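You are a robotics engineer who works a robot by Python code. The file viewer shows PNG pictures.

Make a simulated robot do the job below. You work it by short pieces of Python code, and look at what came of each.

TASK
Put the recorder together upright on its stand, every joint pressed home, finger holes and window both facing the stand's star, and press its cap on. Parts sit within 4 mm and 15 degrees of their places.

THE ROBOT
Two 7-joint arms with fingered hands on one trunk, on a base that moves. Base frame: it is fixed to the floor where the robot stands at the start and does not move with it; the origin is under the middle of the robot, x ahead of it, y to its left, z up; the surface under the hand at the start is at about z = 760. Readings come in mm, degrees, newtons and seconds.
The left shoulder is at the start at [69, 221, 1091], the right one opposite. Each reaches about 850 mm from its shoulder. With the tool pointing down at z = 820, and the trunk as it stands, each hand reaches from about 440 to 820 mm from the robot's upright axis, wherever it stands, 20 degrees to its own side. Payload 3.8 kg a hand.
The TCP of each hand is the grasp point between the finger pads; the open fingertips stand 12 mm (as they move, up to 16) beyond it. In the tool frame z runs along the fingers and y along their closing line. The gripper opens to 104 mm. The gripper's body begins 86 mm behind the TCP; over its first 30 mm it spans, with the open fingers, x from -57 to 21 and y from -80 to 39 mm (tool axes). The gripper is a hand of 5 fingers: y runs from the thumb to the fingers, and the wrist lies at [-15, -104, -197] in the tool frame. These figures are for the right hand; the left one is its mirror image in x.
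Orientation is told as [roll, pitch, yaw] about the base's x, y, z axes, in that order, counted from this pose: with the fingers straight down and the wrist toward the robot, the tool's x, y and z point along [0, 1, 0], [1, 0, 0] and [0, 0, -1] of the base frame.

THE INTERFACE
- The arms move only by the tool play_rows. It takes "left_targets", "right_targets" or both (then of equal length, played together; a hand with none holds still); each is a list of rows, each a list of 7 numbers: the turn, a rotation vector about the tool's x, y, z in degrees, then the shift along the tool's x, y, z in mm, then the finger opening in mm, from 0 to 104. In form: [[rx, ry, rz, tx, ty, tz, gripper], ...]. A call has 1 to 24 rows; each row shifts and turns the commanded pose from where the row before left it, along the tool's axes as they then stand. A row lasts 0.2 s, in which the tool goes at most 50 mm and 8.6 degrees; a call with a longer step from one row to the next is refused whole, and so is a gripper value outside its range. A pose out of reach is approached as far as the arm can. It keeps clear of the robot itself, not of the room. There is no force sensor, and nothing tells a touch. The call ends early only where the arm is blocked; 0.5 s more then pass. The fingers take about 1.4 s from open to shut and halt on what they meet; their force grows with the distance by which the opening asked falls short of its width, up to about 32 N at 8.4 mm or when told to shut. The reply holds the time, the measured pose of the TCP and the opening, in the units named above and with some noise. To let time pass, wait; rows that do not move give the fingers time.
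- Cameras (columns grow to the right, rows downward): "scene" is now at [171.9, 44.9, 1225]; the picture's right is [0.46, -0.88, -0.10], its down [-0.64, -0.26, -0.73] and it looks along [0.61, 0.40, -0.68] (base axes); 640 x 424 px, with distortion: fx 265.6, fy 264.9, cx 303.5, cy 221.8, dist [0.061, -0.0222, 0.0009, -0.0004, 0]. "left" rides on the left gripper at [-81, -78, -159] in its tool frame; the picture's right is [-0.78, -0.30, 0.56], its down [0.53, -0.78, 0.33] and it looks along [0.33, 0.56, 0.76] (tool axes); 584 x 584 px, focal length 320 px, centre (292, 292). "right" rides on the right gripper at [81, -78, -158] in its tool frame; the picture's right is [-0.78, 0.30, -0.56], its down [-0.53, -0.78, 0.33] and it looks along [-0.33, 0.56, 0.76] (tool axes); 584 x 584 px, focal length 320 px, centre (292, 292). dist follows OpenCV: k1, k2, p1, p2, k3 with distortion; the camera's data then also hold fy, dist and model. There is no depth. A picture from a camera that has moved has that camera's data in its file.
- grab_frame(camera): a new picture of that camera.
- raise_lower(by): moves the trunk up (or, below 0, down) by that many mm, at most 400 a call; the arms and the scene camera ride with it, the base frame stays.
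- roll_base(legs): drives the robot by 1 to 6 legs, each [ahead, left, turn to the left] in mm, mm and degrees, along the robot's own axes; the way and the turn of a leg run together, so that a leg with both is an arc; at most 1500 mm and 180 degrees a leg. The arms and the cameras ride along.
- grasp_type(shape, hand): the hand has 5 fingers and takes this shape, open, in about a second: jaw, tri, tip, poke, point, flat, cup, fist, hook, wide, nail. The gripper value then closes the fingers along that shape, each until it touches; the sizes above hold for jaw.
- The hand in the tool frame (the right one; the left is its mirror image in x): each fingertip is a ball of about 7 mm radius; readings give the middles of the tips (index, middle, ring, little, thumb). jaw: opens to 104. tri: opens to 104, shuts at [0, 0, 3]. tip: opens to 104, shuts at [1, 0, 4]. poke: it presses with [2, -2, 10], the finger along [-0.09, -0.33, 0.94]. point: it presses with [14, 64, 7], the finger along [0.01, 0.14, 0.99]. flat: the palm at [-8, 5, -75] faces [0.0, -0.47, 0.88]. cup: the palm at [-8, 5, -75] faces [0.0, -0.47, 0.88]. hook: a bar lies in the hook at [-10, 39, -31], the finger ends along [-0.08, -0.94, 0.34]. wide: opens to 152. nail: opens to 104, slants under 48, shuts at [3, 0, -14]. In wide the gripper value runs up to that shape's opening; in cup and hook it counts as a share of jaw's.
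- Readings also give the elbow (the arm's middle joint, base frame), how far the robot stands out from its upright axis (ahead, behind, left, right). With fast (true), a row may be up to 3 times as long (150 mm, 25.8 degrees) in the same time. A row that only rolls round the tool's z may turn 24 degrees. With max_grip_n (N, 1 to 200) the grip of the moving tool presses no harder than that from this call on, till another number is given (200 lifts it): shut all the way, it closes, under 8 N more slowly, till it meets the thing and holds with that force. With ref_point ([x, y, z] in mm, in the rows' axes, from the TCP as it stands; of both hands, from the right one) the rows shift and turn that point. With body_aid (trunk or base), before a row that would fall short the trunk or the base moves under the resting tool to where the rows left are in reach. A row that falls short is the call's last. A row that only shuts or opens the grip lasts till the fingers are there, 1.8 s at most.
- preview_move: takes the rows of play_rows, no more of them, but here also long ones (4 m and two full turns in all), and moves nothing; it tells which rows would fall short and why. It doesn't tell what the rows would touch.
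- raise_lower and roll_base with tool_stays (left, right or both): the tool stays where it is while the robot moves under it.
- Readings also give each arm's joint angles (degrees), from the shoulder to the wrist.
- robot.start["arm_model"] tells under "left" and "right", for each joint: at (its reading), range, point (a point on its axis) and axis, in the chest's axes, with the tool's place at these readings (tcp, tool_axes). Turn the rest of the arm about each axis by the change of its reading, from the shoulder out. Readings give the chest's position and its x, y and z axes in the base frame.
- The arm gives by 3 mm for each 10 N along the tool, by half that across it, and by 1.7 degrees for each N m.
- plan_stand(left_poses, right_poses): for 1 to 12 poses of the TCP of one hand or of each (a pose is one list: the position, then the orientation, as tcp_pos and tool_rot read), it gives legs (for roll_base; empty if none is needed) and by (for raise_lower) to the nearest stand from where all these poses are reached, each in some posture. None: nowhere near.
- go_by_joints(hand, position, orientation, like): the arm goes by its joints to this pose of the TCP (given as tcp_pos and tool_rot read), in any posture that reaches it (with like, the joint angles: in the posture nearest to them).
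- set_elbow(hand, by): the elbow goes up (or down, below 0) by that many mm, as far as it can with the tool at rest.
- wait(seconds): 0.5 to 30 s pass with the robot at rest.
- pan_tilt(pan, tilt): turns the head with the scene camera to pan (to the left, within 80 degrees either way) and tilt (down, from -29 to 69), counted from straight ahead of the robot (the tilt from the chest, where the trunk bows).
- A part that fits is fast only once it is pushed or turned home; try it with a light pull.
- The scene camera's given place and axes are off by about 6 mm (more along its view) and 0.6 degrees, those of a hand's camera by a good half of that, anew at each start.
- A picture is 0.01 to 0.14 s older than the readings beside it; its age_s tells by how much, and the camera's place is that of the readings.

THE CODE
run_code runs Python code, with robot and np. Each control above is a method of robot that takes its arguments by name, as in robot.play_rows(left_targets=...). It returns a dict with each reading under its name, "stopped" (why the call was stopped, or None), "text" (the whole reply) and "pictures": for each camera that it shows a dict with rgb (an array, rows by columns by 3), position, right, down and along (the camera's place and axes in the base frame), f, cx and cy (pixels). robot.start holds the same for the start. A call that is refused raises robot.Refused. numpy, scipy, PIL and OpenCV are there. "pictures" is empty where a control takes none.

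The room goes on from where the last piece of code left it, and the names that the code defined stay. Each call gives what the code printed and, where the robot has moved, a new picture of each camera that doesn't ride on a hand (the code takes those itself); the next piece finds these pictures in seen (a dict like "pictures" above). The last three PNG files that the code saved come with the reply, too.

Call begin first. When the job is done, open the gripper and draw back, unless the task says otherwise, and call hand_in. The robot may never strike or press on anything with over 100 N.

Request:
begin()

```text
The code runs in /workdir/runs/start0.
time_s: 0.0
left_tcp_pos: [395.8, 419.9, 1045.1]
left_tool_rot: [0.0, 0.0, -0.2]
left_grip_width: 103.9
left_shape: jaw
left_fingertips: [[-5.7, 57.8, 3.3], [10.8, 58.5, 4.4], [27.5, 60.1, -0.2], [42.2, 57.5, -19.5], [0.0, -59.1, 1.8]]
left_joint angles: [12.4, 65.1, 45.4, 124.3, 76.6, -105.9, 15.9]
left_elbow: [93.0, 495.8, 987.0]
right_tcp_pos: [553.6, -3.6, 998.2]
right_tool_rot: [0.0, -0.1, -0.1]
right_grip_width: 103.5
right_shape: jaw
right_fingertips: [[5.6, 58.0, 2.6], [-11.4, 58.2, 3.4], [-28.1, 58.5, -0.1], [-43.3, 56.8, -19.6], [-0.3, -59.1, 1.5]]
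right_joint angles: [96.7, 23.2, -67.1, 100.8, -127.3, 99.2, -113.4]
right_elbow: [346.1, -310.2, 1077.6]
trunk travel left (down, up): [-175.0, 281.0]
robot x, y, heading: [-2.5, -1.8, -0.1]
stands out: [629.0, 323.0, 564.0, 380.0]
chest position: [29.0, 0.3, 1098.8]
chest axes: [[0.9785, 0.0, -0.2062], [0.0, 1.0, -0.0001], [0.2062, 0.0001, 0.9785]]
head pan, tilt: [28.3, 32.6]
at 0 s; pictures: scene
```

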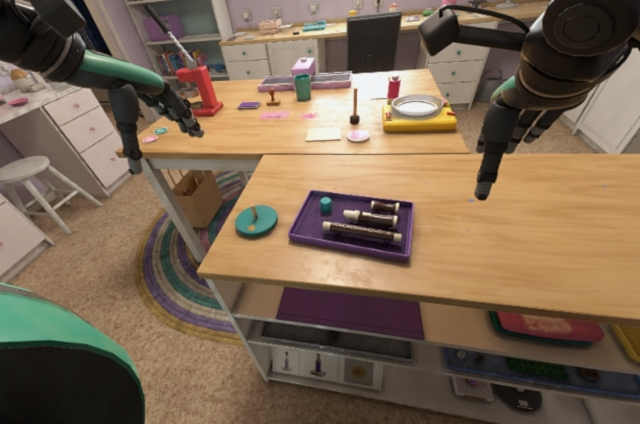

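```python
from PIL import Image
import cv2, json
print(robot.start.keys())
print(robot.start['arm_model'])
p=robot.start['pictures']['scene']
print({k:v for k,v in p.items() if k!='rgb'})
for c in ['left','right']:
    r=robot.grab_frame(camera=c)
    print(r.keys())
    print({k:v for k,v in r['pictures'][c].items() if k!='rgb'})
    Image.fromarray(r['pictures'][c]['rgb']).save(c+'.png')
Image.fromarray(p['rgb'][170:290,220:440]).resize((1320,720),Image.LANCZOS).save('crop.png')
```

```text
dict_keys(['stopped', 'text', 'time_s', 'left_tcp_pos', 'left_tool_rot', 'left_grip_width', 'left_shape', 'left_fingertips', 'left_joint angles', 'left_elbow', 'right_tcp_pos', 'right_tool_rot', 'right_grip_width', 'right_shape', 'right_fingertips', 'right_joint angles', 'right_elbow', 'trunk travel left (down, up)', 'robot x, y, heading', 'stands out', 'chest position', 'chest axes', 'head pan, tilt', 'pictures', 'arm_model'])
{'left': {'at': [12.37, 65.1, 45.35, 124.27, 76.64, -105.87, 15.87], 'range': [[-66.0, 170.0], [-23.0, 147.0], [-147.0, 147.0], [2.0, 144.0], [-164.0, 164.0], [-115.0, 115.0], [-172.0, 172.0]], 'point': [[39.7, 152.0, 0.2], [39.7, 221.0, 0.2], [47.6, 300.5, -35.8], [82.2, 494.7, -96.7], [135.8, 494.3, -1.7], [225.4, 435.5, 193.9], [266.9, 435.5, 157.7]], 'axis': [[0.0, -1.0, -0.0001], [0.9767, 0.0, 0.2144], [-0.0902, -0.9071, 0.4111], [0.8316, -0.2958, -0.4701], [-0.4021, 0.2634, -0.8769], [-0.1807, -0.9617, -0.206], [-0.7535, 0.0008, 0.6575]], 'slides': [False, False, False, False, False, False, False], 'tcp': [368.3, 420.4, 22.4], 'tool_axes': [[0.001, 1.0, -0.0001], [0.9785, -0.0009, 0.206], [0.206, -0.0003, -0.9785]]}, 'right': {'at': [96.67, 23.18, -67.11, 100.82, -127.31, 99.18, -113.43], 'range': [[-66.0, 170.0], [-23.0, 147.0], [-147.0, 147.0], [2.0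, 144.0], [-164.0, 164.0], [-115.0, 115.0], [-172.0, 172.0]], 'point': [[39.7, -152.2, 0.2], [39.7, -221.2, 0.2], [119.7, -255.7, 9.6], [315.6, -311.1, 44.1], [358.4, -222.8, 91.6], [389.1, -20.8, 181.1], [430.6, -20.8, 144.9]], 'axis': [[0.0, -1.0, -0.0001], [0.1163, 0.0001, -0.9932], [0.913, -0.3936, 0.1069], [-0.2592, -0.3576, 0.8972], [0.1379, 0.9057, 0.4009], [-0.6032, 0.3978, -0.6913], [0.7535, 0.0001, -0.6575]], 'slides': [False, False, False, False, False, False, False], 'tcp': [532.0, -5.8, 9.6], 'tool_axes': [[0.0001, 1.0, 0.0003], [0.9785, -0.0001, 0.2061], [0.2061, 0.0002, -0.9785]]}}
{'position': array([ 171.9,   44.9, 1225. ]), 'right': array([ 0.4641, -0.8804, -0.0977]), 'down': array([-0.6382, -0.2559, -0.7261]), 'along': array([ 0.6142,  0.3993, -0.6806]), 'f': 265.6, 'cx': 303.5, 'cy': 221.8, 'fy': 264.9, 'dist': array([ 0.061 , -0.0222,  0.0009, -0.0004,  0.    ]), 'model': 'radial', 'age_s': 0.087}
dict_keys(['stopped', 'text', 'taken', 'pictures'])
{'position': array([ 316.4,  339.6, 1203. ]), 'right': array([-0.2987, -0.7761, -0.5553]), 'down': array([-0.7757,  0.5365, -0.3326]), 'along': array([ 0.5561,  0.3314, -0.7622]), 'f': 319.8, 'cx': 292.0, 'cy': 292.0, 'age_s': 0.112}
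dict_keys(['stopped', 'text', 'taken', 'pictures'])
{'position': array([ 475.5,   74.9, 1155.5]), 'right': array([ 0.2958, -0.7762,  0.5568]), 'down': array([-0.7772, -0.5344, -0.3321]), 'along': array([ 0.5554, -0.3346, -0.7613]), 'f': 319.8, 'cx': 292.0, 'cy': 292.0, 'age_s': 0.094}
at 0 s; pictures: left.png, right.png, crop.png
```

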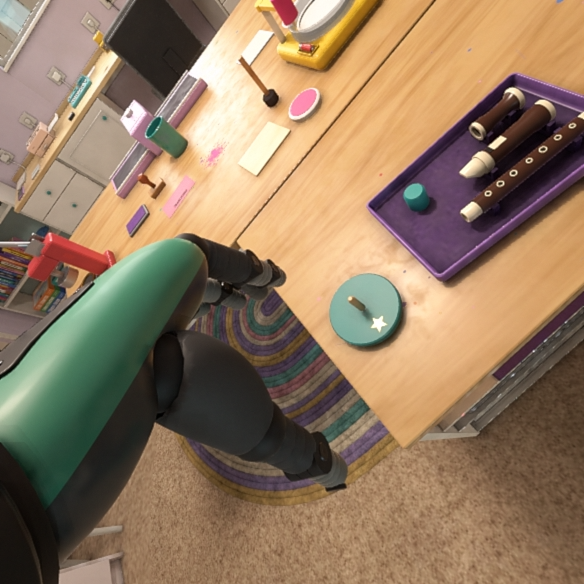

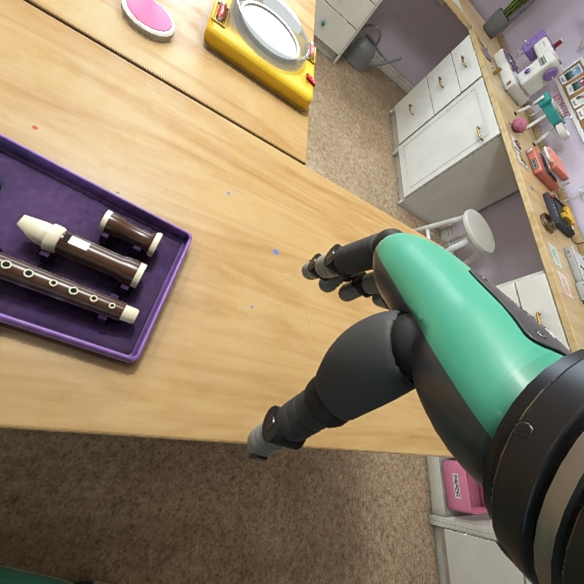

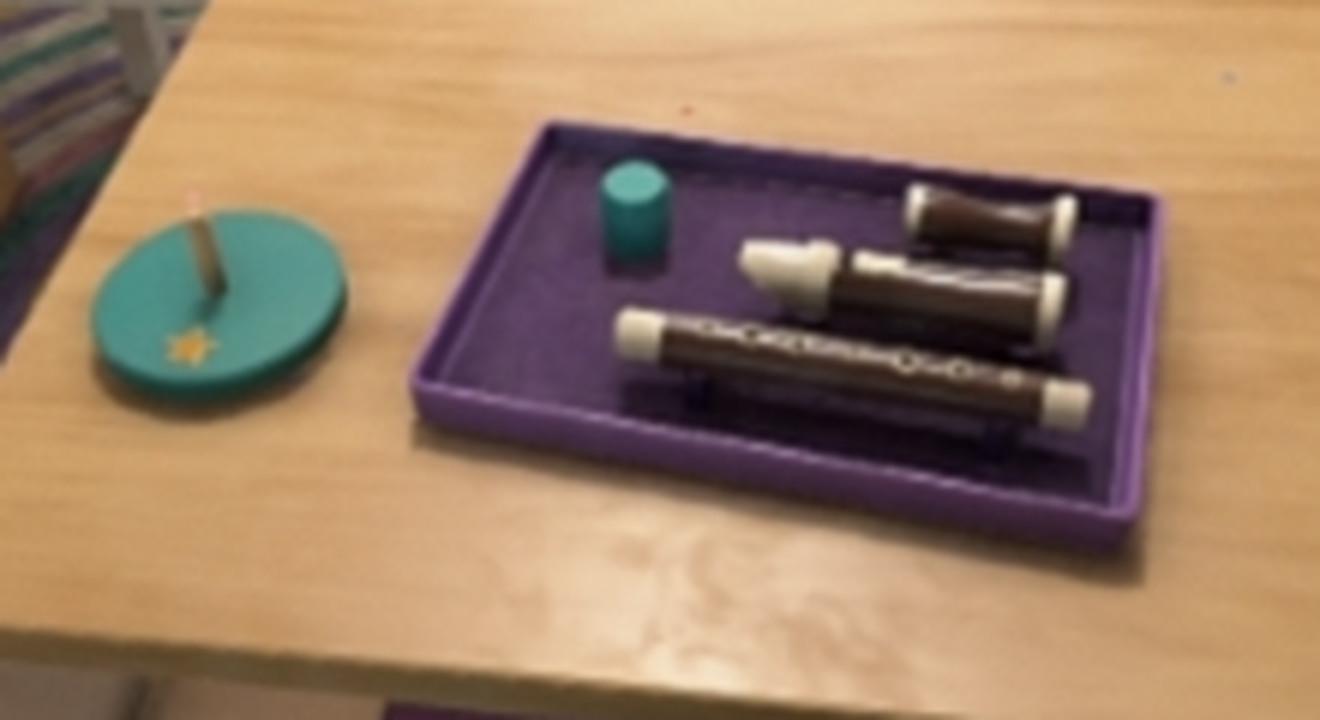

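```python
from scipy.spatial.transform import Rotation as Rot
np.set_printoptions(precision=2,suppress=True,linewidth=160)
R0=np.array([[0,1,0],[1,0,0],[0,0,-1.]]).T
def rpy2R(r): return Rot.from_euler('xyz',r,degrees=True).as_matrix()@R0
def R2rpy(R): return Rot.from_matrix(R@R0.T).as_euler('xyz',degrees=True)
def unit(v): v=np.array(v,float); return v/np.linalg.norm(v)
def camK(p): return np.array([[p['f'],0,p['cx']],[0,p.get('fy',p['f']),p['cy']],[0,0,1.]])
def camR(p):
    M=np.array([p['right'],p['down'],p['along']],float).T
    u,s,vt=np.linalg.svd(M); return u@vt
def ray(p,uv):
    d=np.array(p.get('dist',np.zeros(5)),float)
    n=cv2.undistortPoints(np.array([[uv]],float),camK(p),d)[0,0]
    return np.array(p['position'],float),unit(camR(p)@np.array([n[0],n[1],1]))
def onz(p,uv,z):
    o,d=ray(p,uv); return o+d*(z-o[2])/d[2]
def proj(p,X):
    X=np.atleast_2d(np.array(X,float))
    Xc=(X-p['position'])@camR(p)
    uv,_=cv2.projectPoints(Xc,np.zeros(3),np.zeros(3),camK(p),np.array(p.get('dist',np.zeros(5)),float))
    return uv[:,0,:].squeeze()
def tri(obs):
    A=np.zeros((3,3));b=np.zeros(3)
    for p,uv in obs:
        o,d=ray(p,uv);M=np.eye(3)-np.outer(d,d);A+=M;b+=M@o
    X=np.linalg.solve(A,b)
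    return X,[np.round(proj(p,X)-uv,1) for p,uv in obs]
P={}
def grab(c,name=None):
    p=robot.grab_frame(camera=c)['pictures'][c]
    if name: P[name]=p
    return p
def crop(p,box,s=4,fn='crop.png',grid=True):
    x0,y0,x1,y1=box
    im=Image.fromarray(p['rgb']).crop(box).resize((int((x1-x0)*s),int((y1-y0)*s)),Image.BICUBIC)
    a=np.array(im)
    if grid:
        st=10 if (x1-x0)<=130 else (20 if (x1-x0)<=320 else 50)
        for x in range((x0//st+1)*st,x1,st):
            X=int((x-x0+.5)*s); cv2.line(a,(X,0),(X,8),(255,255,0),1); cv2.putText(a,str(x),(X-12,20),0,0.38,(255,255,0),1)
        for y in range((y0//st+1)*st,y1,st):
            Y=int((y-y0+.5)*s); cv2.line(a,(0,Y),(8,Y),(255,255,0),1); cv2.putText(a,str(y),(10,Y+4),0,0.38,(255,255,0),1)
    if fn: Image.fromarray(a).save(fn)
    return a
L0=grab('left','L0');Rr0=grab('right','R0');S0=robot.start['pictures']['scene']
print('cap',tri([(L0,(414,192)),(S0,(325.8,200.5))]))
print('peg top',tri([(L0,(351,299)),(S0,(252.5,206))]))
print('star',tri([(L0,(378.5,323)),(S0,(251.5,227.5))]))
print('beak',tri([(L0,(461,174)),(S0,(343.5,213)),(Rr0,(19,222))]))
print('body end L',tri([(L0,(463,216)),(S0,(323,225.5))]))
print('body end R',tri([(Rr0,(137,317)),(S0,(401,237.5))]))
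print('tray corner',tri([(L0,(443,279)),(S0,(289,233))]))
print('table corner',tri([(L0,(403,447)),(S0,(198,272))]))
crop(L0,(310,50,584,370),3,'a.png');crop(Rr0,(0,170,220,380),4,'b.png')
```

```text
cap (array([637.03, 276.63, 802.77]), [array([-0.7, -3.3]), array([-1.1,  1.6])])
peg top (array([533.23, 425.37, 821.73]), [array([-0.5, -3.6]), array([-1.5,  1.4])])
star (array([498.94, 414.7 , 783.6 ]), [array([-0.4, -3.6]), array([-1.6,  1.3])])
beak (array([621.56, 217.38, 792.99]), [array([-1.5, -2.1]), array([1.2, 1.6]), array([-5.3, -1.6])])
body end L (array([562.55, 249.83, 793.85]), [array([-0.5, -2.6]), array([-0.9,  1.2])])
body end R (array([594.74,  77.87, 795.34]), [array([-2.9, -1.1]), array([1.5, 0.2])])
tray corner (array([505.23, 312.81, 794.34]), [array([-0.9, -6.5]), array([-2.7,  2.6])])
table corner (array([352.39, 463.6 , 761.67]), [array([ 0.1, -5.8]), array([-3. ,  1.4])])
at 0 s; pictures: a.png, b.png
```

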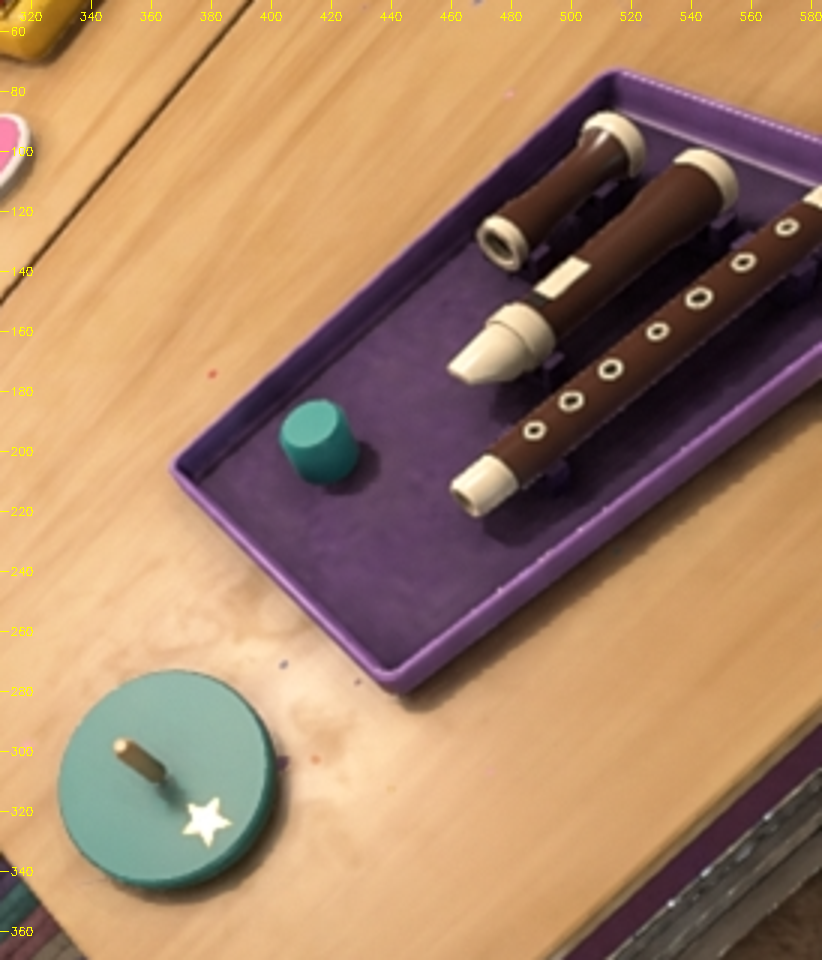

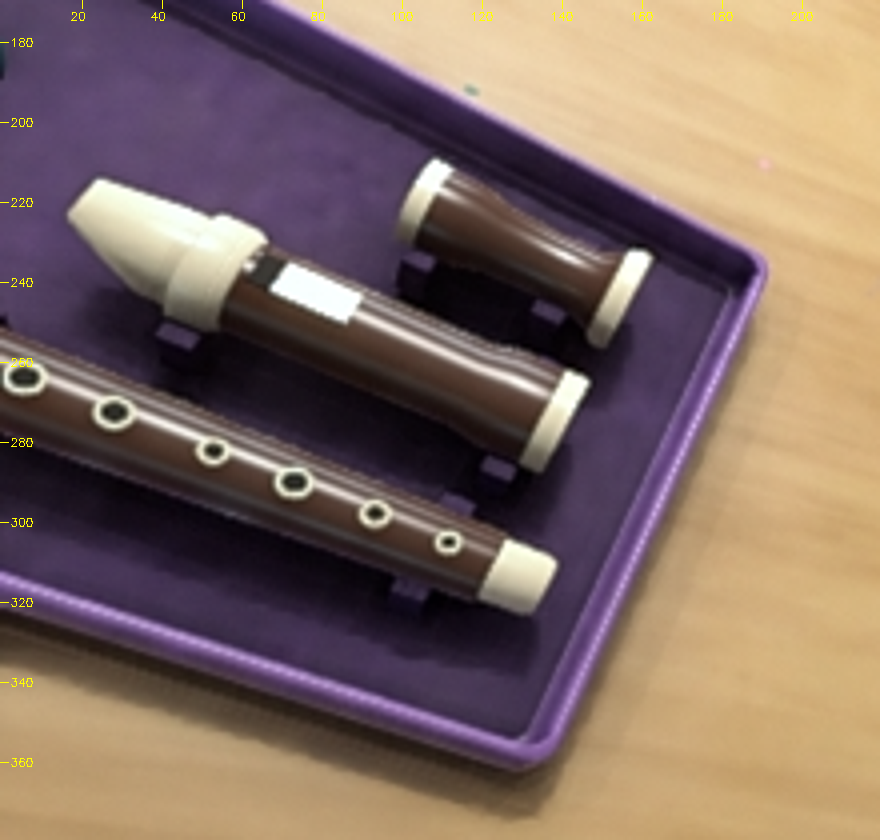

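```python
r=robot.pan_tilt(pan=75,tilt=55); print(r['text'])
p=grab('scene','Sleft'); Image.fromarray(p['rgb']).resize((1280,848),Image.BICUBIC).save('a.png')
r=robot.pan_tilt(pan=0,tilt=65)
p=grab('scene','Sdown'); Image.fromarray(p['rgb']).resize((1280,848),Image.BICUBIC).save('b.png')
print(r['pictures'].keys())
```

```text
time_s: 1.5
left_tcp_pos: [395.8, 419.9, 1045.1]
left_tool_rot: [0.0, 0.0, -0.2]
left_grip_width: 103.9
left_shape: jaw
left_fingertips: [[-5.7, 57.8, 3.3], [10.8, 58.5, 4.4], [27.5, 60.1, -0.2], [42.2, 57.5, -19.5], [0.0, -59.1, 1.8]]
left_joint angles: [12.4, 65.1, 45.4, 124.3, 76.6, -105.9, 15.9]
left_elbow: [93.0, 495.8, 987.0]
right_tcp_pos: [553.6, -3.7, 998.3]
right_tool_rot: [0.0, -0.1, -0.1]
right_grip_width: 103.5
right_shape: jaw
right_fingertips: [[5.6, 58.0, 2.6], [-11.4, 58.2, 3.4], [-28.1, 58.5, -0.1], [-43.3, 56.8, -19.6], [-0.3, -59.1, 1.5]]
right_joint angles: [96.7, 23.2, -67.1, 100.8, -127.3, 99.2, -113.4]
right_elbow: [346.1, -310.2, 1077.6]
trunk travel left (down, up): [-175.0, 281.0]
robot x, y, heading: [-2.5, -1.8, -0.1]
stands out: [629.0, 323.0, 564.0, 380.0]
chest position: [29.0, 0.3, 1098.8]
chest axes: [[0.9785, 0.0, -0.2062], [0.0, 1.0, -0.0001], [0.2062, 0.0001, 0.9785]]
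head pan, tilt: [75.1, 55.1]
dict_keys([])
at 3 s; pictures: scene, a.png, b.png
```

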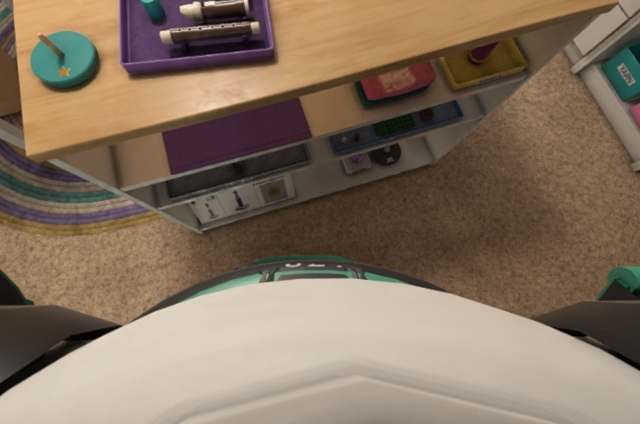

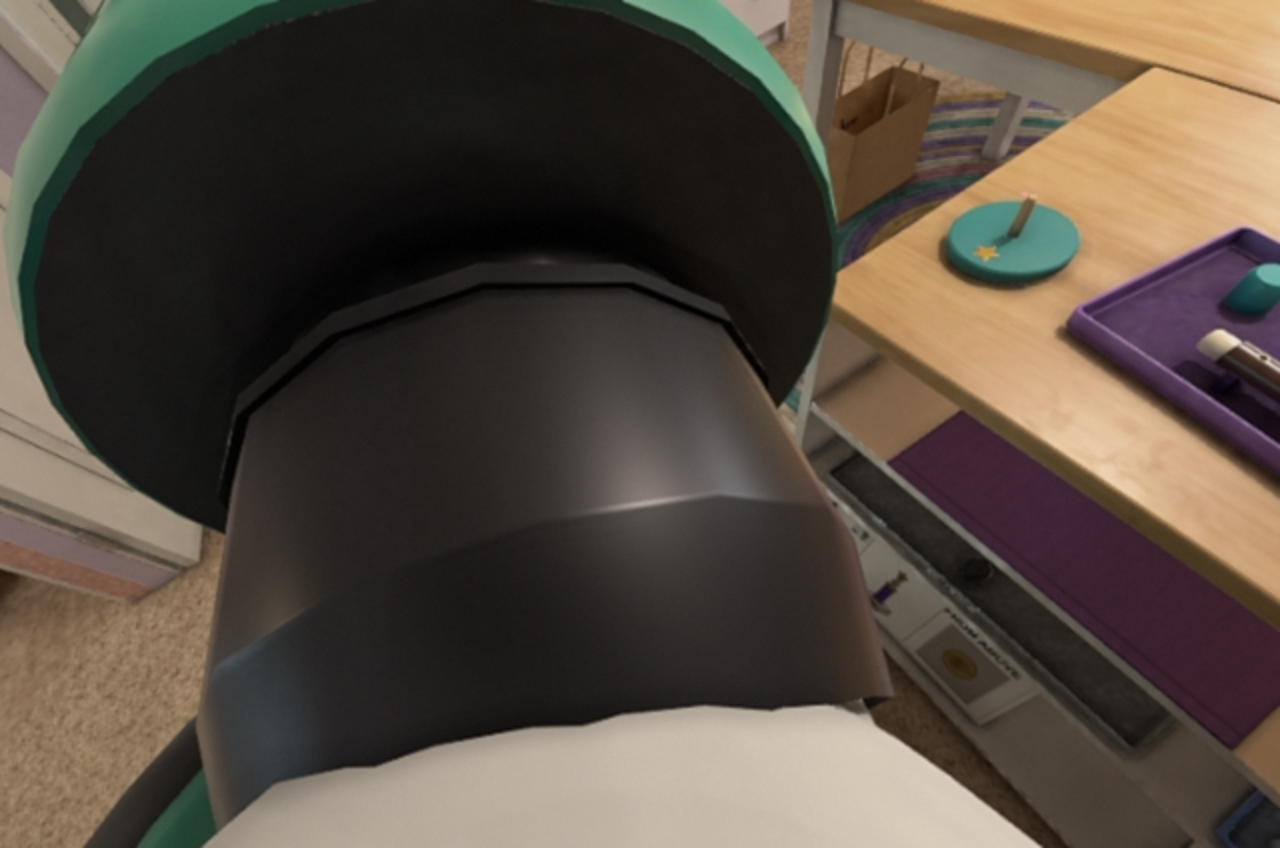

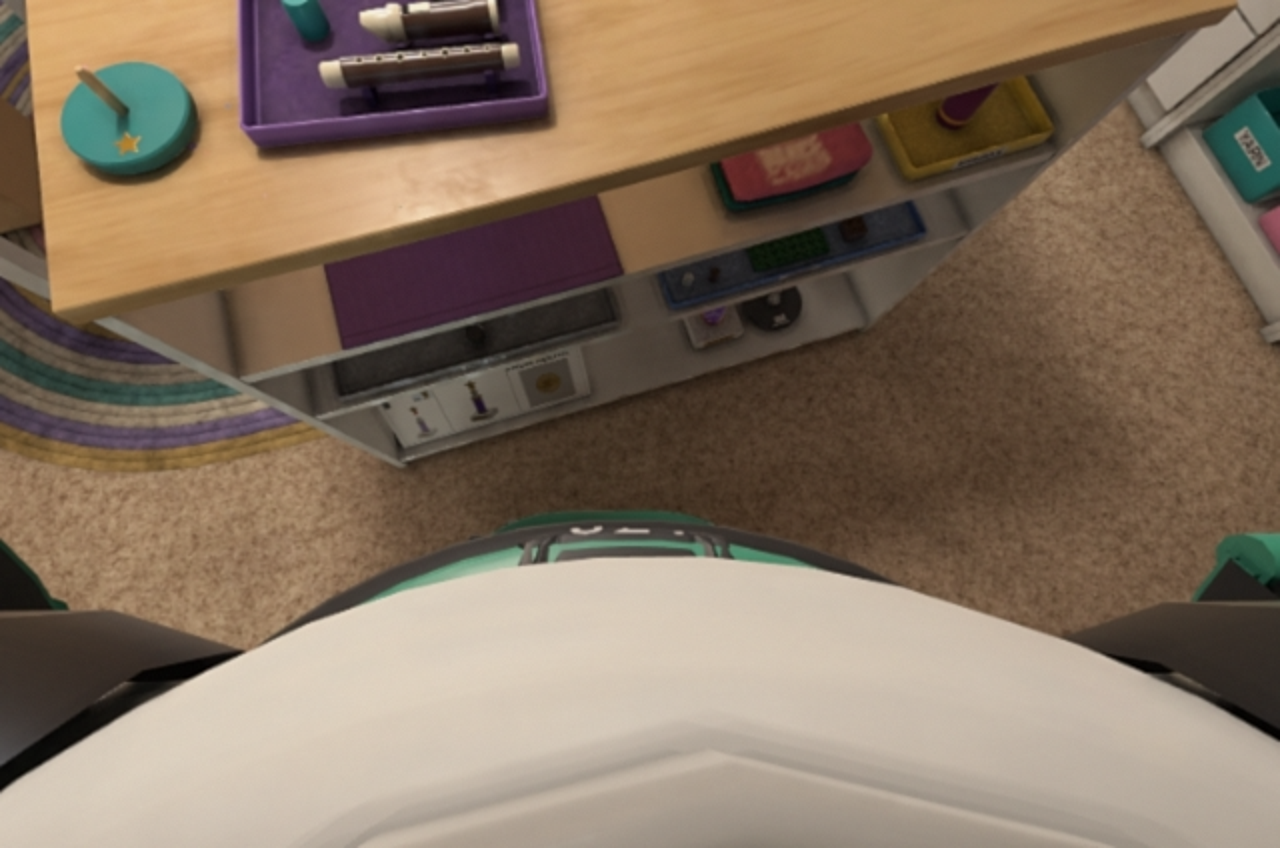

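```python
r=robot.pan_tilt(pan=78,tilt=12)
p=grab('scene','Sleft2'); Image.fromarray(p['rgb']).resize((1280,848),Image.BICUBIC).save('a.png')
print('wall corner', onz(P['Sleft'],(100,282),0), onz(P['Sleft'],(68,300),0), onz(P['Sleft'],(0,280),0))
print('stool', onz(S0,(68,232),0), onz(S0,(95,205),0),onz(S0,(40,250),0))
print('shelf foot',onz(P['Sdown'],(202,232),0),onz(P['Sdown'],(432,165),0))
print('rug',onz(P['Sdown'],(70,235),0))
ST=r
def upd(r):
    global ST
    ST=r; return r
def pose(h,r=None):
    r=r or ST
    return np.array(r[h+'_tcp_pos'],float),rpy2R(r[h+'_tool_rot'])
for h in ['left','right']:
    t,R=pose(h); p=P['L0' if h=='left' else 'R0']
    print(h,R.T@(p['position']-t), (R.T@camR(p)).T)
```

```text
wall corner [-1104.6    933.76     0.  ] [-1276.49   889.4      0.  ] [-1779.08  1188.36     0.  ]
stool [ 550.9  2294.51    0.  ] [ 826.65 2418.44    0.  ] [ 368.36 2294.38    0.  ]
shelf foot [369.19 457.03   0.  ] [ 695.04 -608.8     0.  ]
rug [ 356.88 1023.24    0.  ]
left [ -80.58  -79.12 -157.9 ] [[-0.78 -0.3   0.56]
 [ 0.53 -0.78  0.33]
 [ 0.33  0.55  0.76]]
right [  78.36  -77.96 -157.44] [[-0.78  0.3  -0.56]
 [-0.54 -0.78  0.33]
 [-0.33  0.55  0.76]]
at 5 s; pictures: scene, a.png
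```

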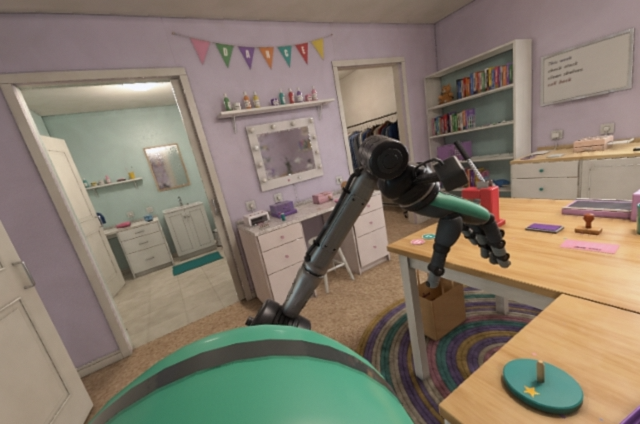

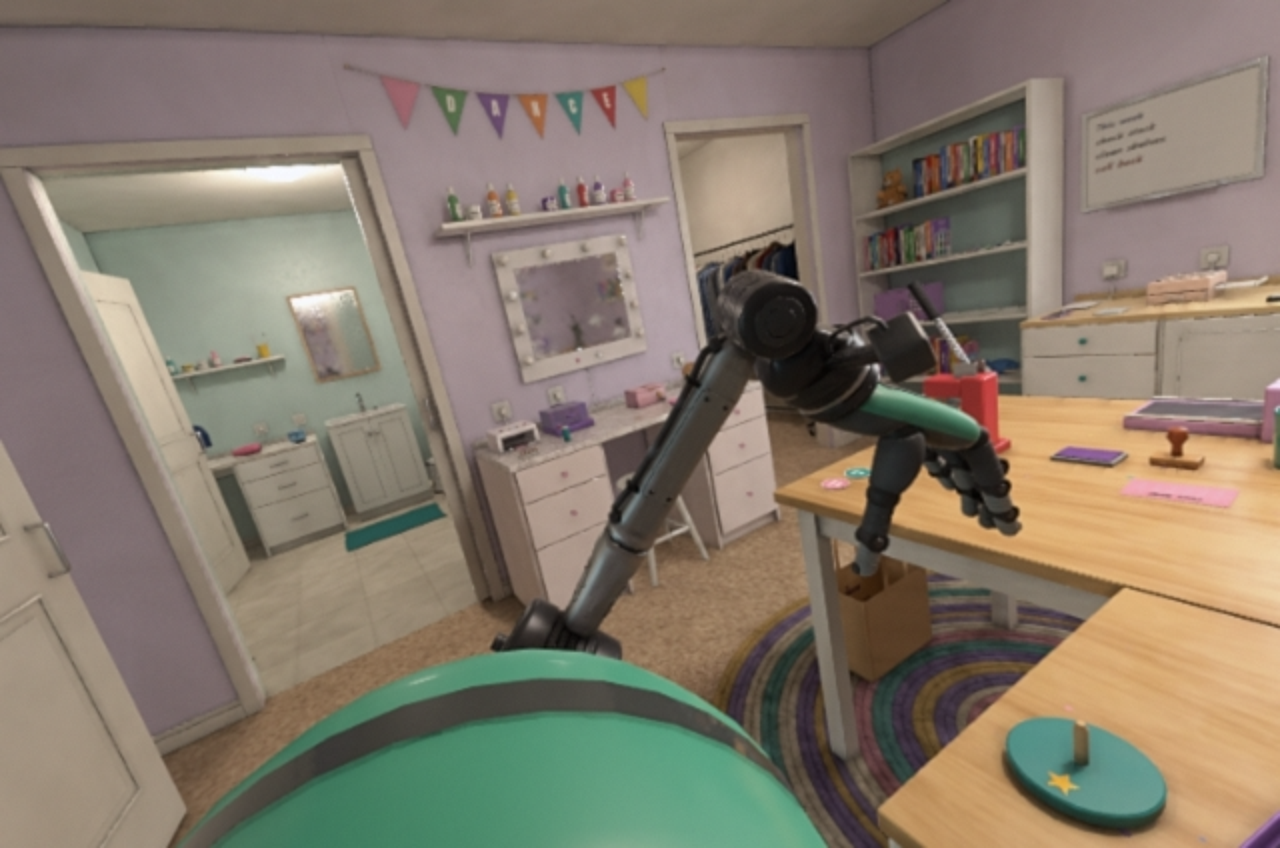

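```python
print('door',onz(P['Sleft2'],(93,406),0),'table leg',onz(P['Sleft2'],(423,378),0))
from scipy.optimize import least_squares
AM=robot.start['arm_model']
def fk(h,q,chest=None):
    m=AM[h]; T=np.eye(4); pts=[]
    for i in range(7):
        a=unit(m['axis'][i]); p=np.array(m['point'][i])
        pts.append(T[:3,:3]@p+T[:3,3])
        Rj=Rot.from_rotvec(a*np.radians(q[i]-m['at'][i])).as_matrix()
        Tj=np.eye(4);Tj[:3,:3]=Rj;Tj[:3,3]=p-Rj@p
        T=T@Tj
    t=T[:3,:3]@np.array(m['tcp'])+T[:3,3]; R=T[:3,:3]@np.array(m['tool_axes']).T
    if chest is None: chest=curchest()
    c,C=chest
    return C@t+c,C@R,np.array(pts)@C.T+c
def curchest(): return np.array(ST['chest position']),np.array(ST['chest axes']).T
def chest_at(x,y,hd,dz=0):
    c,C=np.array(robot.start['chest position']),np.array(robot.start['chest axes']).T
    Z=Rot.from_euler('z',hd,degrees=True).as_matrix()
    return Z@(c-np.array([-2.5,-1.8,0]))+np.array([x,y,dz]),Z@C
def ik(h,t,R,q0,chest=None,w=0.02):
    rg=np.array(AM[h]['range'])
    def f(q):
        tt,RR,_=fk(h,q,chest)
        return np.r_[tt-t,Rot.from_matrix(RR@R.T).as_rotvec()*300,w*(q-q0)]
    s=least_squares(f,np.clip(q0,rg[:,0]+3.1,rg[:,1]-3.1),bounds=(rg[:,0]+3,rg[:,1]-3))
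    return s.x,np.linalg.norm(s.fun[:6])
def iks(h,t,R,chest=None,n=12):
    rg=np.array(AM[h]['range']); out=[]
    rs=np.random.RandomState(0)
    for i in range(n):
        q,e=ik(h,t,R,rs.uniform(rg[:,0],rg[:,1])*0.8,chest,w=0.001)
        if e<1: out.append((np.min(np.minimum(q-rg[:,0],rg[:,1]-q)),q))
    out.sort(key=lambda a:-a[0]); return out
def Rxz(x,z):
    z=unit(z);x=unit(np.array(x)-z*np.dot(x,z));return np.array([x,np.cross(z,x),z]).T
def az(a): return np.array([np.cos(np.radians(a)),np.sin(np.radians(a)),0])
UP=np.array([0,0,1.])
def Rplace(a,tilt):
    s,c=np.sin(np.radians(tilt)),np.cos(np.radians(tilt))
    return Rxz(UP*c+az(a)*s, az(a)*c-UP*s)
def Rpick(topaz,tilt):
    s,c=np.sin(np.radians(tilt)),np.cos(np.radians(tilt))
    return Rxz(az(topaz)*c-UP*s, -UP*c-az(topaz)*s)
print(fk('right',ST['right_joint angles'])[0],ST['right_tcp_pos'])
for b in [(-30,520,0),(-50,620,-10),(0,700,-25)]:
    ch=chest_at(*b); print(b)
    for nm,t,R in [('pickfoot',(670,130,795),Rpick(100,25)),('pickbody',(578,160,795),Rpick(100,0)),('foot',(533,425,830),Rplace(17,25)),('body',(533,425,920),Rplace(17,0)),('head',(533,425,1070),Rplace(17,0))]:
        o=iks('right',np.array(t,float),R,ch,8)
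        print(' ',nm,[(round(m),np.round(q),np.round(fk('right',q,ch)[2][3])) for m,q in o[:2]])
```

```text
door [-1169.36  1822.27     0.  ] table leg [ 753.21 1182.83    0.  ]
[551.71  -5.77 998.82] [553.6, -3.6, 998.2]
(-30, 520, 0)
  pickfoot [(49, array([ 54.,  30., -20.,  71.,  18., -66., -10.]), array([232., 162., 918.])), (45, array([ 51.,  22.,  -7.,  71.,   9., -68., -19.]), array([236., 196., 899.]))]
  pickbody [(45, array([ 38.,  46., -13.,  90.,  49., -70.,  -1.]), array([159.,  97., 916.])), (44, array([ 38.,  44., -11.,  90.,  48., -71.,  -1.]), array([159., 101., 912.]))]
  foot [(28, array([ 27.,  22., -48., 115., -41., -85., 144.]), array([133., 214., 826.])), (19, array([  7.,  -4., -28., 115., -58., -63., 124.]), array([ 43., 334., 799.]))]
  body [(26, array([ 33.,  28., -56., 118., 126.,  84., -15.]), array([154., 186., 846.])), (19, array([ 12.,   8., -35., 118., -68., -62., 153.]), array([ 68., 276., 800.]))]
  head [(15, array([ 53.,  27., -53., 129., 144.,  98., -31.]), array([233., 188., 900.])), (15, array([ 23.,  -8., -30., 129., -58., -67., 120.]), array([119., 356., 814.]))]
(-50, 620, -10)
  pickfoot [(17, array([ 82.,   7.,  16.,  19., -10., -45., -42.]), array([ 250.,  298., 1018.])), (17, array([ 82.,  12., -13.,  19.,  15., -45., -36.]), array([ 246.,  288., 1019.]))]
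  pickbody [(45, array([ 60.,  28., -13.,  58.,  45., -70., -26.]), array([168., 224., 939.])), (40, array([ 59.,  20.,   1.,  58.,  33., -75., -32.]), array([181., 254., 926.]))]
  foot [(17, array([ 27.,  21., -40., 111., 147.,  69., -44.]), array([ 59., 292., 826.])), (14, array([ 52.,  37., -69., 111., -19., -80., 158.]), array([122., 212., 907.]))]
  body [(25, array([ 47.,  37., -64., 114., 139.,  75.,  -5.]), array([106., 212., 895.])), (3, array([ 39.,  33., -55., 114., -45., -70., 169.]), array([ 86., 232., 868.]))]
  head [(14, array([ 45.,  24., -40., 124., 150.,  76., -38.]), array([130., 263., 874.])), (10, array([ 66.,  39., -61., 124., -19., -85., 162.]), array([155., 194., 962.]))]
(0, 700, -25)
  pickfoot []
  pickbody [(19, array([ 83.,   5.,  25.,  21.,   7., -66., -54.]), array([ 212.,  320., 1020.])), (19, array([ 89.,  -1.,  72.,  21., -37., -64., -63.]), array([ 223.,  331., 1036.]))]
  foot [(19, array([ 53.,  35., -70., 111., -18., -68., 153.]), array([ 67., 266., 904.])), (3, array([ 101.,   31., -122.,  111.,   -0.,  -73., -169.]), array([ 157.,  245., 1070.]))]
  body [(21, array([ 56.,  38., -73., 114., 143.,  65.,  -1.]), array([ 64., 253., 918.])), (3, array([ 41.,  33., -58., 114., -41., -57., 169.]), array([ 40., 287., 874.]))]
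  head [(12, array([ 67.,  38., -62., 124., -14., -72., 160.]), array([ 95., 240., 960.])), (3, array([ 22., -20., -19., 124., -23., -48.,  90.]), array([ 85., 538., 829.]))]
at 5 s; pictures: none, as the robot has not moved
```

```python
r=upd(robot.roll_base(legs=[[-35,0,0],[0,520,0]])); print(r['text'])
r=upd(robot.pan_tilt(pan=-20,tilt=32))
```

```text
time_s: 9.3
left_tcp_pos: [360.0, 933.1, 1046.2]
left_tool_rot: [0.0, 0.0, -0.3]
left_grip_width: 103.9
left_shape: jaw
left_fingertips: [[-5.7, 57.8, 3.3], [10.8, 58.5, 4.4], [27.5, 60.1, -0.2], [42.2, 57.5, -19.5], [0.0, -59.1, 1.8]]
left_joint angles: [12.4, 65.1, 45.4, 124.3, 76.7, -105.9, 15.9]
left_elbow: [59.1, 1011.2, 984.2]
right_tcp_pos: [518.6, 507.6, 998.6]
right_tool_rot: [0.1, -0.1, -0.2]
right_grip_width: 103.7
right_shape: jaw
right_fingertips: [[5.6, 58.0, 2.6], [-11.4, 58.2, 3.4], [-28.1, 58.5, -0.1], [-43.3, 56.8, -19.6], [-0.3, -59.1, 1.5]]
right_joint angles: [96.7, 23.2, -67.1, 100.8, -127.3, 99.2, -113.4]
right_elbow: [309.7, 199.4, 1080.6]
trunk travel left (down, up): [-175.0, 281.0]
robot x, y, heading: [-36.2, 515.7, -0.0]
stands out: [629.0, 348.0, 563.0, 382.0]
chest position: [-5.0, 514.8, 1098.9]
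chest axes: [[0.9785, -0.0013, -0.2061], [0.0016, 1.0, 0.0012], [0.2061, -0.0015, 0.9785]]
head pan, tilt: [77.9, 11.9]
at 11 s; pictures: scene
```

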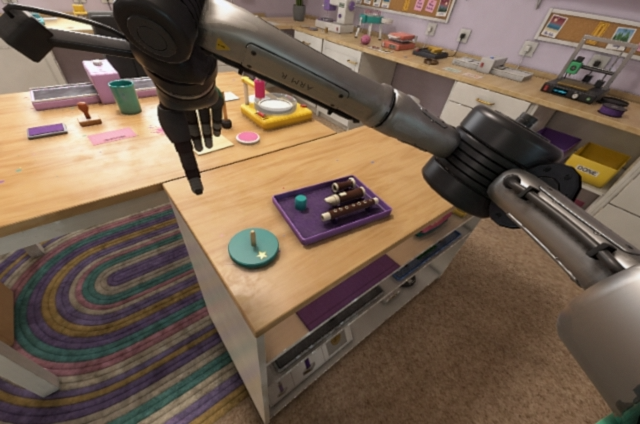

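```python
t=np.array([540,250,1010.]);R=Rpick(100,0)
q,e=ik('right',t,R,np.array([50,40,-15,90,40,-80,0.]));print(q,e,R2rpy(R))
try:
    r=upd(robot.go_by_joints(hand='right',position=t.tolist(),orientation=R2rpy(R).tolist(),like=q.tolist())); print(r['text'])
except robot.Refused as ex: print('refused',ex)
p=grab('right','R1'); Image.fromarray(p['rgb']).save('a.png')
```

```text
[  63.24   37.09  -14.21  104.17   46.86 -104.65   14.15] 0.003634754850635321 [ 0.  0. 10.]
time_s: 16.7
left_tcp_pos: [361.2, 934.3, 1043.8]
left_tool_rot: [0.0, 0.0, -0.2]
left_grip_width: 103.9
left_shape: jaw
left_fingertips: [[-5.7, 57.8, 3.3], [10.8, 58.5, 4.4], [27.5, 60.1, -0.2], [42.2, 57.5, -19.5], [0.0, -59.1, 1.8]]
left_joint angles: [12.3, 65.0, 45.3, 124.3, 76.6, -105.9, 15.9]
left_elbow: [56.3, 1009.4, 985.7]
right_tcp_pos: [541.1, 250.5, 1009.4]
right_tool_rot: [-0.1, 0.1, 9.8]
right_grip_width: 103.7
right_shape: jaw
right_fingertips: [[5.6, 58.0, 2.6], [-11.4, 58.2, 3.4], [-28.1, 58.5, -0.1], [-43.3, 56.8, -19.6], [-0.3, -59.1, 1.5]]
right_joint angles: [80.2, 58.0, -43.5, 104.0, 67.2, -86.7, 25.8]
right_elbow: [201.5, 53.3, 1045.5]
trunk travel left (down, up): [-175.0, 281.0]
robot x, y, heading: [-36.2, 515.6, -0.0]
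stands out: [654.0, 348.0, 564.0, 536.0]
chest position: [-4.4, 514.4, 1099.5]
chest axes: [[0.9786, -0.0015, -0.2059], [0.0015, 1.0, -0.0001], [0.2059, -0.0002, 0.9786]]
head pan, tilt: [-20.0, 32.1]
at 17 s; pictures: scene, a.png
```

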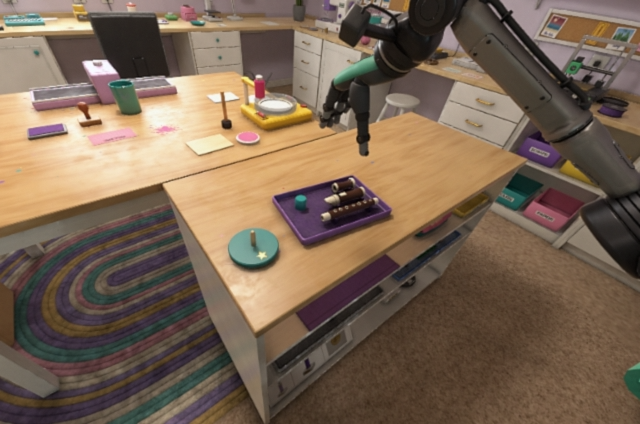

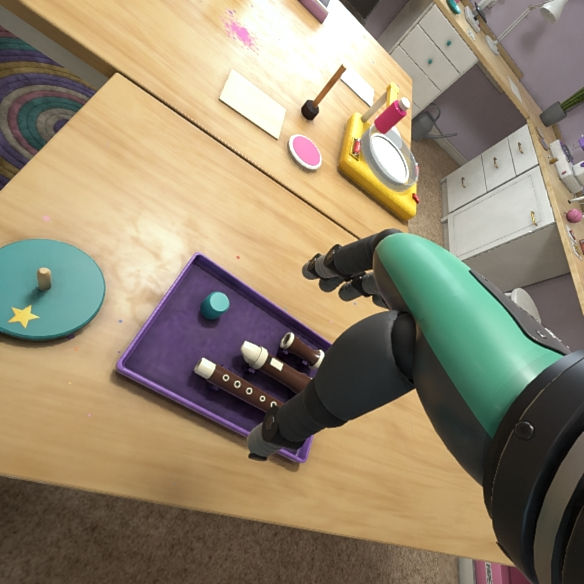

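```python
CMD={h:pose(h) for h in ['left','right']}
GR={'left':104.,'right':104.}
def mkrows(t0,R0_,t1,R1,g,step=30,astep=7,n=None):
    rv=Rot.from_matrix(R0_.T@R1).as_rotvec()
    if n is None: n=max(1,int(np.ceil(max(np.linalg.norm(t1-t0)/step,np.degrees(np.linalg.norm(rv))/astep)-1e-9)))
    rows=[];Rc=R0_.copy()
    for i in range(n):
        rows.append(np.r_[np.degrees(rv)/n,Rc.T@(t1-t0)/n,g].tolist())
        Rc=Rc@Rot.from_rotvec(rv/n).as_matrix()
    return rows
def err(h,t,R):
    tm,Rm=pose(h); return tm-t,np.degrees(Rot.from_matrix(Rm@R.T).as_rotvec())
def play(h,rows,**kw):
    for i in range(0,len(rows),24):
        r=upd(robot.play_rows(**{h+'_targets':rows[i:i+24]},**kw))
        if r['stopped']: print('STOPPED',r['stopped']); break
    return r
t0,Ra=pose('right')
t1=np.array([560,130,980.]);R1=Rpick(100,0)
r=play('right',mkrows(t0,Ra,t1,R1,104))
print(r['text']); print(err('right',t1,R1), r['pictures'].keys())
for i in range(5):
    r=upd(robot.wait(seconds=0.5)); p=grab('right'); print(r['right_tcp_pos'],r['right_tool_rot'],p['position'],p['along']*100)
for i in range(3):
    r=play('right',[[0,0,0,0,0,0,104]]); p=grab('right'); print(r['right_tcp_pos'],r['right_tool_rot'],p['position'],p['along']*100)
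Image.fromarray(p['rgb']).save('a.png')
```

```text
time_s: 18.2
left_tcp_pos: [361.1, 934.1, 1044.0]
left_tool_rot: [0.0, 0.0, -0.2]
left_grip_width: 103.9
left_shape: jaw
left_fingertips: [[-5.7, 57.8, 3.3], [10.8, 58.5, 4.4], [27.5, 60.1, -0.2], [42.2, 57.5, -19.5], [0.0, -59.1, 1.8]]
left_joint angles: [12.4, 65.0, 45.4, 124.3, 76.6, -105.9, 15.9]
left_elbow: [56.3, 1009.4, 985.7]
right_tcp_pos: [557.8, 129.9, 980.7]
right_tool_rot: [0.0, 0.2, 10.0]
right_grip_width: 103.7
right_shape: jaw
right_fingertips: [[5.6, 58.0, 2.6], [-11.4, 58.2, 3.4], [-28.1, 58.5, -0.1], [-43.3, 56.8, -19.6], [-0.3, -59.1, 1.5]]
right_joint angles: [73.5, 66.4, -39.0, 91.6, 74.0, -77.9, 7.1]
right_elbow: [161.1, 34.3, 1049.3]
right joints allow a turn about the tool's z of: [150.0, -80.0]
trunk travel left (down, up): [-175.0, 281.0]
robot x, y, heading: [-36.2, 515.6, -0.0]
stands out: [671.0, 348.0, 564.0, 551.0]
chest position: [-4.5, 514.2, 1099.5]
chest axes: [[0.9786, -0.0014, -0.2058], [0.0015, 1.0, 0.0001], [0.2058, -0.0004, 0.9786]]
head pan, tilt: [-20.0, 32.1]
(array([-2.2, -0.1,  0.7]), array([-0.03,  0.2 ,  0.  ])) dict_keys([])
[557.9, 129.7, 980.3] [0.0, 0.2, 10.0] [ 466.   195.9 1138.3] [ 60.43 -23.28 -76.2 ]
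[558.0, 130.0, 980.5] [0.0, 0.2, 10.0] [ 466.   196.1 1138.5] [ 60.46 -23.26 -76.18]
[558.0, 130.1, 980.4] [0.0, 0.2, 10.0] [ 466.   196.2 1138.4] [ 60.46 -23.25 -76.19]
[558.0, 130.0, 980.4] [0.0, 0.2, 10.0] [ 466.   196.2 1138.4] [ 60.45 -23.25 -76.19]
[558.0, 130.0, 980.4] [0.0, 0.2, 10.0] [ 466.   196.2 1138.4] [ 60.45 -23.25 -76.19]
[558.0, 130.0, 980.4] [0.0, 0.2, 10.0] [ 466.   196.1 1138.4] [ 60.45 -23.25 -76.19]
[558.0, 130.0, 980.4] [0.0, 0.2, 10.0] [ 466.   196.1 1138.4] [ 60.45 -23.26 -76.19]
[558.0, 130.0, 980.4] [0.0, 0.2, 10.0] [ 466.   196.1 1138.4] [ 60.45 -23.26 -76.19]
at 22 s; pictures: scene, a.png
```

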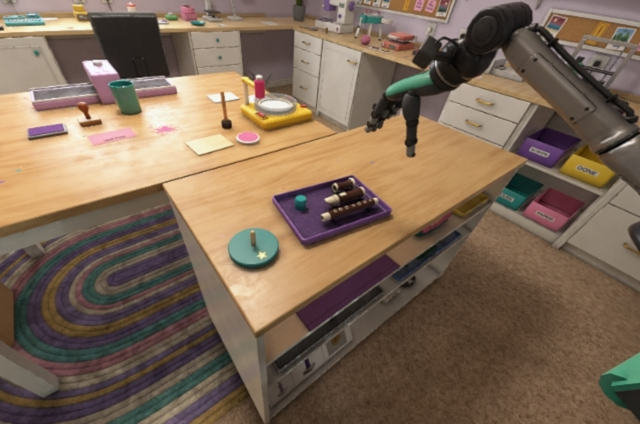

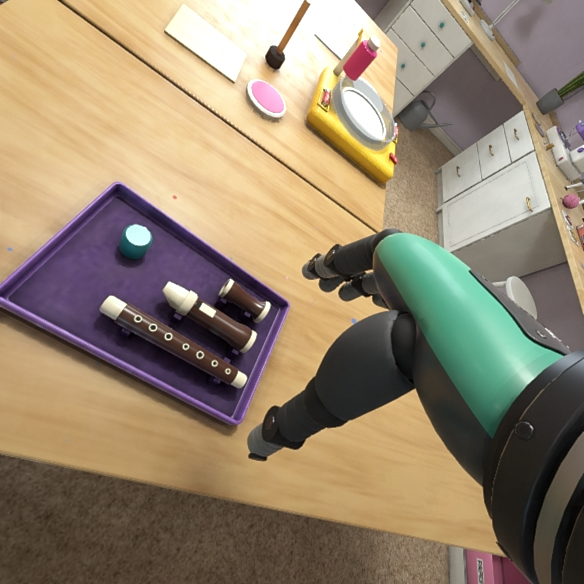

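```python
CMD['right']=(np.array([558.9,129.5,980.6]),Rpick(100.2,0))
def move(h,t=None,R=None,g=None,step=30,astep=7,n=None,chk=True,**kw):
    t0,Ra=CMD[h]
    t=t0 if t is None else np.array(t,float); R=Ra if R is None else R
    if g is not None: GR[h]=float(g)
    rows=mkrows(t0,Ra,t,R,GR[h],step,astep,n)
    r=play(h,rows,**kw)
    if r['stopped']: CMD[h]=pose(h); print(r['text'])
    else: CMD[h]=(t.copy(),R.copy())
    e=err(h,t,R)
    if chk and (np.linalg.norm(e[0])>4 or np.linalg.norm(e[1])>1.5): print('ERR',e)
    return r
def preview(h,t,R):
    t0,Ra=CMD[h]
    rows=mkrows(t0,Ra,np.array(t,float),R,GR[h],45,8.4)
    if len(rows)>24: rows=mkrows(t0,Ra,np.array(t,float),R,GR[h],n=24)
    return robot.preview_move(**{h+'_targets':rows})
CT={};
for h,nm in [('left','L0'),('right','R0')]:
    t,R=pose(h,robot.start);p=P[nm];CT[h]=(R.T@(p['position']-t),R.T@camR(p))
def look(h,X,R,uv,d):
    c,C=CT[h]; v=unit([(uv[0]-292)/319.8,(uv[1]-292)/319.8,1])
    return np.array(X)-R@(c+C@v*d)
def snap(c,name):
    upd(robot.wait(seconds=0.5)); p=grab(c,name); p['st']={k:v for k,v in ST.items() if k not in('pictures','text')}; p['cam']=c; return p
def Rw(yaw,rx=0,ry=0): return Rot.from_euler('z',yaw,degrees=True).as_matrix()@R0@Rot.from_euler('xy',[rx,ry],degrees=True).as_matrix()
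tray=np.array([610,170,790.]);stand=np.array([533,425,790.])
views=[(tray,Rw(10),(170,290),290),(tray,Rw(40),(170,290),290),(tray,Rw(10,20,15),(170,300),280),(tray,Rw(-15,0,0),(180,290),300),(tray,Rw(20,-20,0),(200,250),330),
       (stand,Rw(10,0,0),(190,290),300),(stand,Rw(40,15,10),(190,290),280),(stand,Rw(0,-25,0),(200,230),330)]
for X,R,uv,d in views:
    t=look('right',X,R,uv,d); q,e=ik('right',t,R,np.array(ST['right_joint angles']))
    print(t,R2rpy(R),np.round(q),round(e,1))
print(preview('right',look('right',*views[0]),views[0][1]))
```

```text
[579.82  94.55 896.05] [ 0.  0. 10.] [ 65.  66. -41.  84.  74. -66.  -0.] 0.0
[621.59  89.57 896.05] [ 0.  0. 40.] [ 79.  47. -38.  49.  83. -79. -49.] 0.0
[629.29  82.15 874.25] [15.92 19.29 15.38] [ 96.  30. -41.  11.  65. -85. -31.] 17.6
[544.86 123.5  902.97] [  0.   0. -15.] [ 63.  71. -43. 102.  56. -74.  41.] 0.0
[504.43  61.61 867.15] [ -0. -20.  20.] [ 69.  96. -72. 100. 127. -23. -43.] 0.0
[488.56 361.63 900.56] [ 0.  0. 10.] [ 66.  52. -49. 121.  50. -85.  46.] 0.0
[564.34 355.97 880.11] [10.35 14.77 42.66] [ 78.  35. -52.  76.  77. -87.  -6.] 0.0
[382.07 348.69 841.14] [  0. -25.   0.] [  79.   65. -101.  141.   -4.  -78.   95.] 55.0
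{'stopped': None, 'text': 'every row is in reach\nright fingertips at the last pose, as now bent (base frame): [[636.0, 111.0, 893.0], [640.0, 94.0, 892.0], [643.0, 77.0, 896.0], [644.0, 62.0, 915.0], [522.0, 85.0, 894.0]]', 'every row is in reach': '', 'right fingertips at the last pose, as now bent (base frame)': [[636.0, 111.0, 893.0], [640.0, 94.0, 892.0], [643.0, 77.0, 896.0], [644.0, 62.0, 915.0], [522.0, 85.0, 894.0]], 'pictures': {}}
at 22 s; pictures: scene
```

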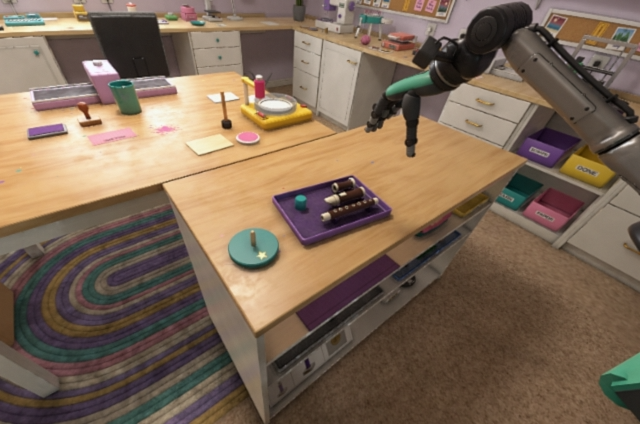

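```python
views=[(tray,Rw(10),(170,290),290),(tray,Rw(38),(170,290),290),(tray,Rw(0,-14,14),(170,280),300),(tray,Rw(-15,0,0),(180,290),300),(tray,Rw(0,0,-22),(170,290),300)]
ims=[]
for i,(X,R,uv,d) in enumerate(views):
    t=look('right',X,R,uv,d)
    pv=preview('right',t,R); tips=np.array(pv.get('right fingertips at the last pose, as now bent (base frame)',[[0,0,0]]))
    print(i,t,pv['text'][:60],tips[:,2].min())
    if 'every row' not in pv['text'] or tips[:,2].min()<840: continue
    move('right',t,R); p=snap('right','T%d'%i); ims.append(p['rgb']); print(err('right',t,R),ST['right_joint angles'])
def mosaic(ims,nc=3,fn='a.png'):
    ims=list(ims)
    while len(ims)%nc: ims.append(np.zeros_like(ims[0]))
    Image.fromarray(np.vstack([np.hstack(ims[i:i+nc]) for i in range(0,len(ims),nc)])).save(fn)
mosaic(ims)
```

```text
0 [579.82  94.55 896.05] every row is in reach
right fingertips at the last pose, as  892.0
(array([ 0.88, -1.15,  0.05]), array([-0.03,  0.2 ,  0.  ])) [65.0, 65.3, -40.2, 83.4, 73.6, -66.4, -0.5]
1 [618.78  89.22 896.05] every row is in reach
right fingertips at the last pose, as  892.0
(array([ 1.82, -0.52, -0.55]), array([0.08, 0.06, 0.2 ])) [78.3, 48.9, -39.6, 51.3, 83.8, -77.8, -46.3]
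2 [530.77  75.58 865.14] every row is in reach
right fingertips at the last pose, as  849.0
(array([ 0.43,  0.22, -0.04]), array([-0.02, -0.12, -0.05])) [35.1, 91.1, -35.1, 99.4, 93.0, -25.7, 13.0]
3 [544.86 123.5  902.97] every row is in reach
right fingertips at the last pose, as  899.0
(array([ 2.64,  0.1 , -0.37]), array([0.24, 0.14, 0.3 ])) [56.2, 67.1, -33.3, 101.8, 53.5, -76.8, 38.7]
4 [563.02 149.4  922.5 ] every row is in reach
right fingertips at the last pose, as  918.0
(array([ 1.38,  0.2 , -0.9 ]), array([-0. , -0.3, -0.2])) [66.7, 58.2, -42.8, 102.8, 39.3, -86.2, 22.2]
at 31 s; pictures: scene, a.png
```

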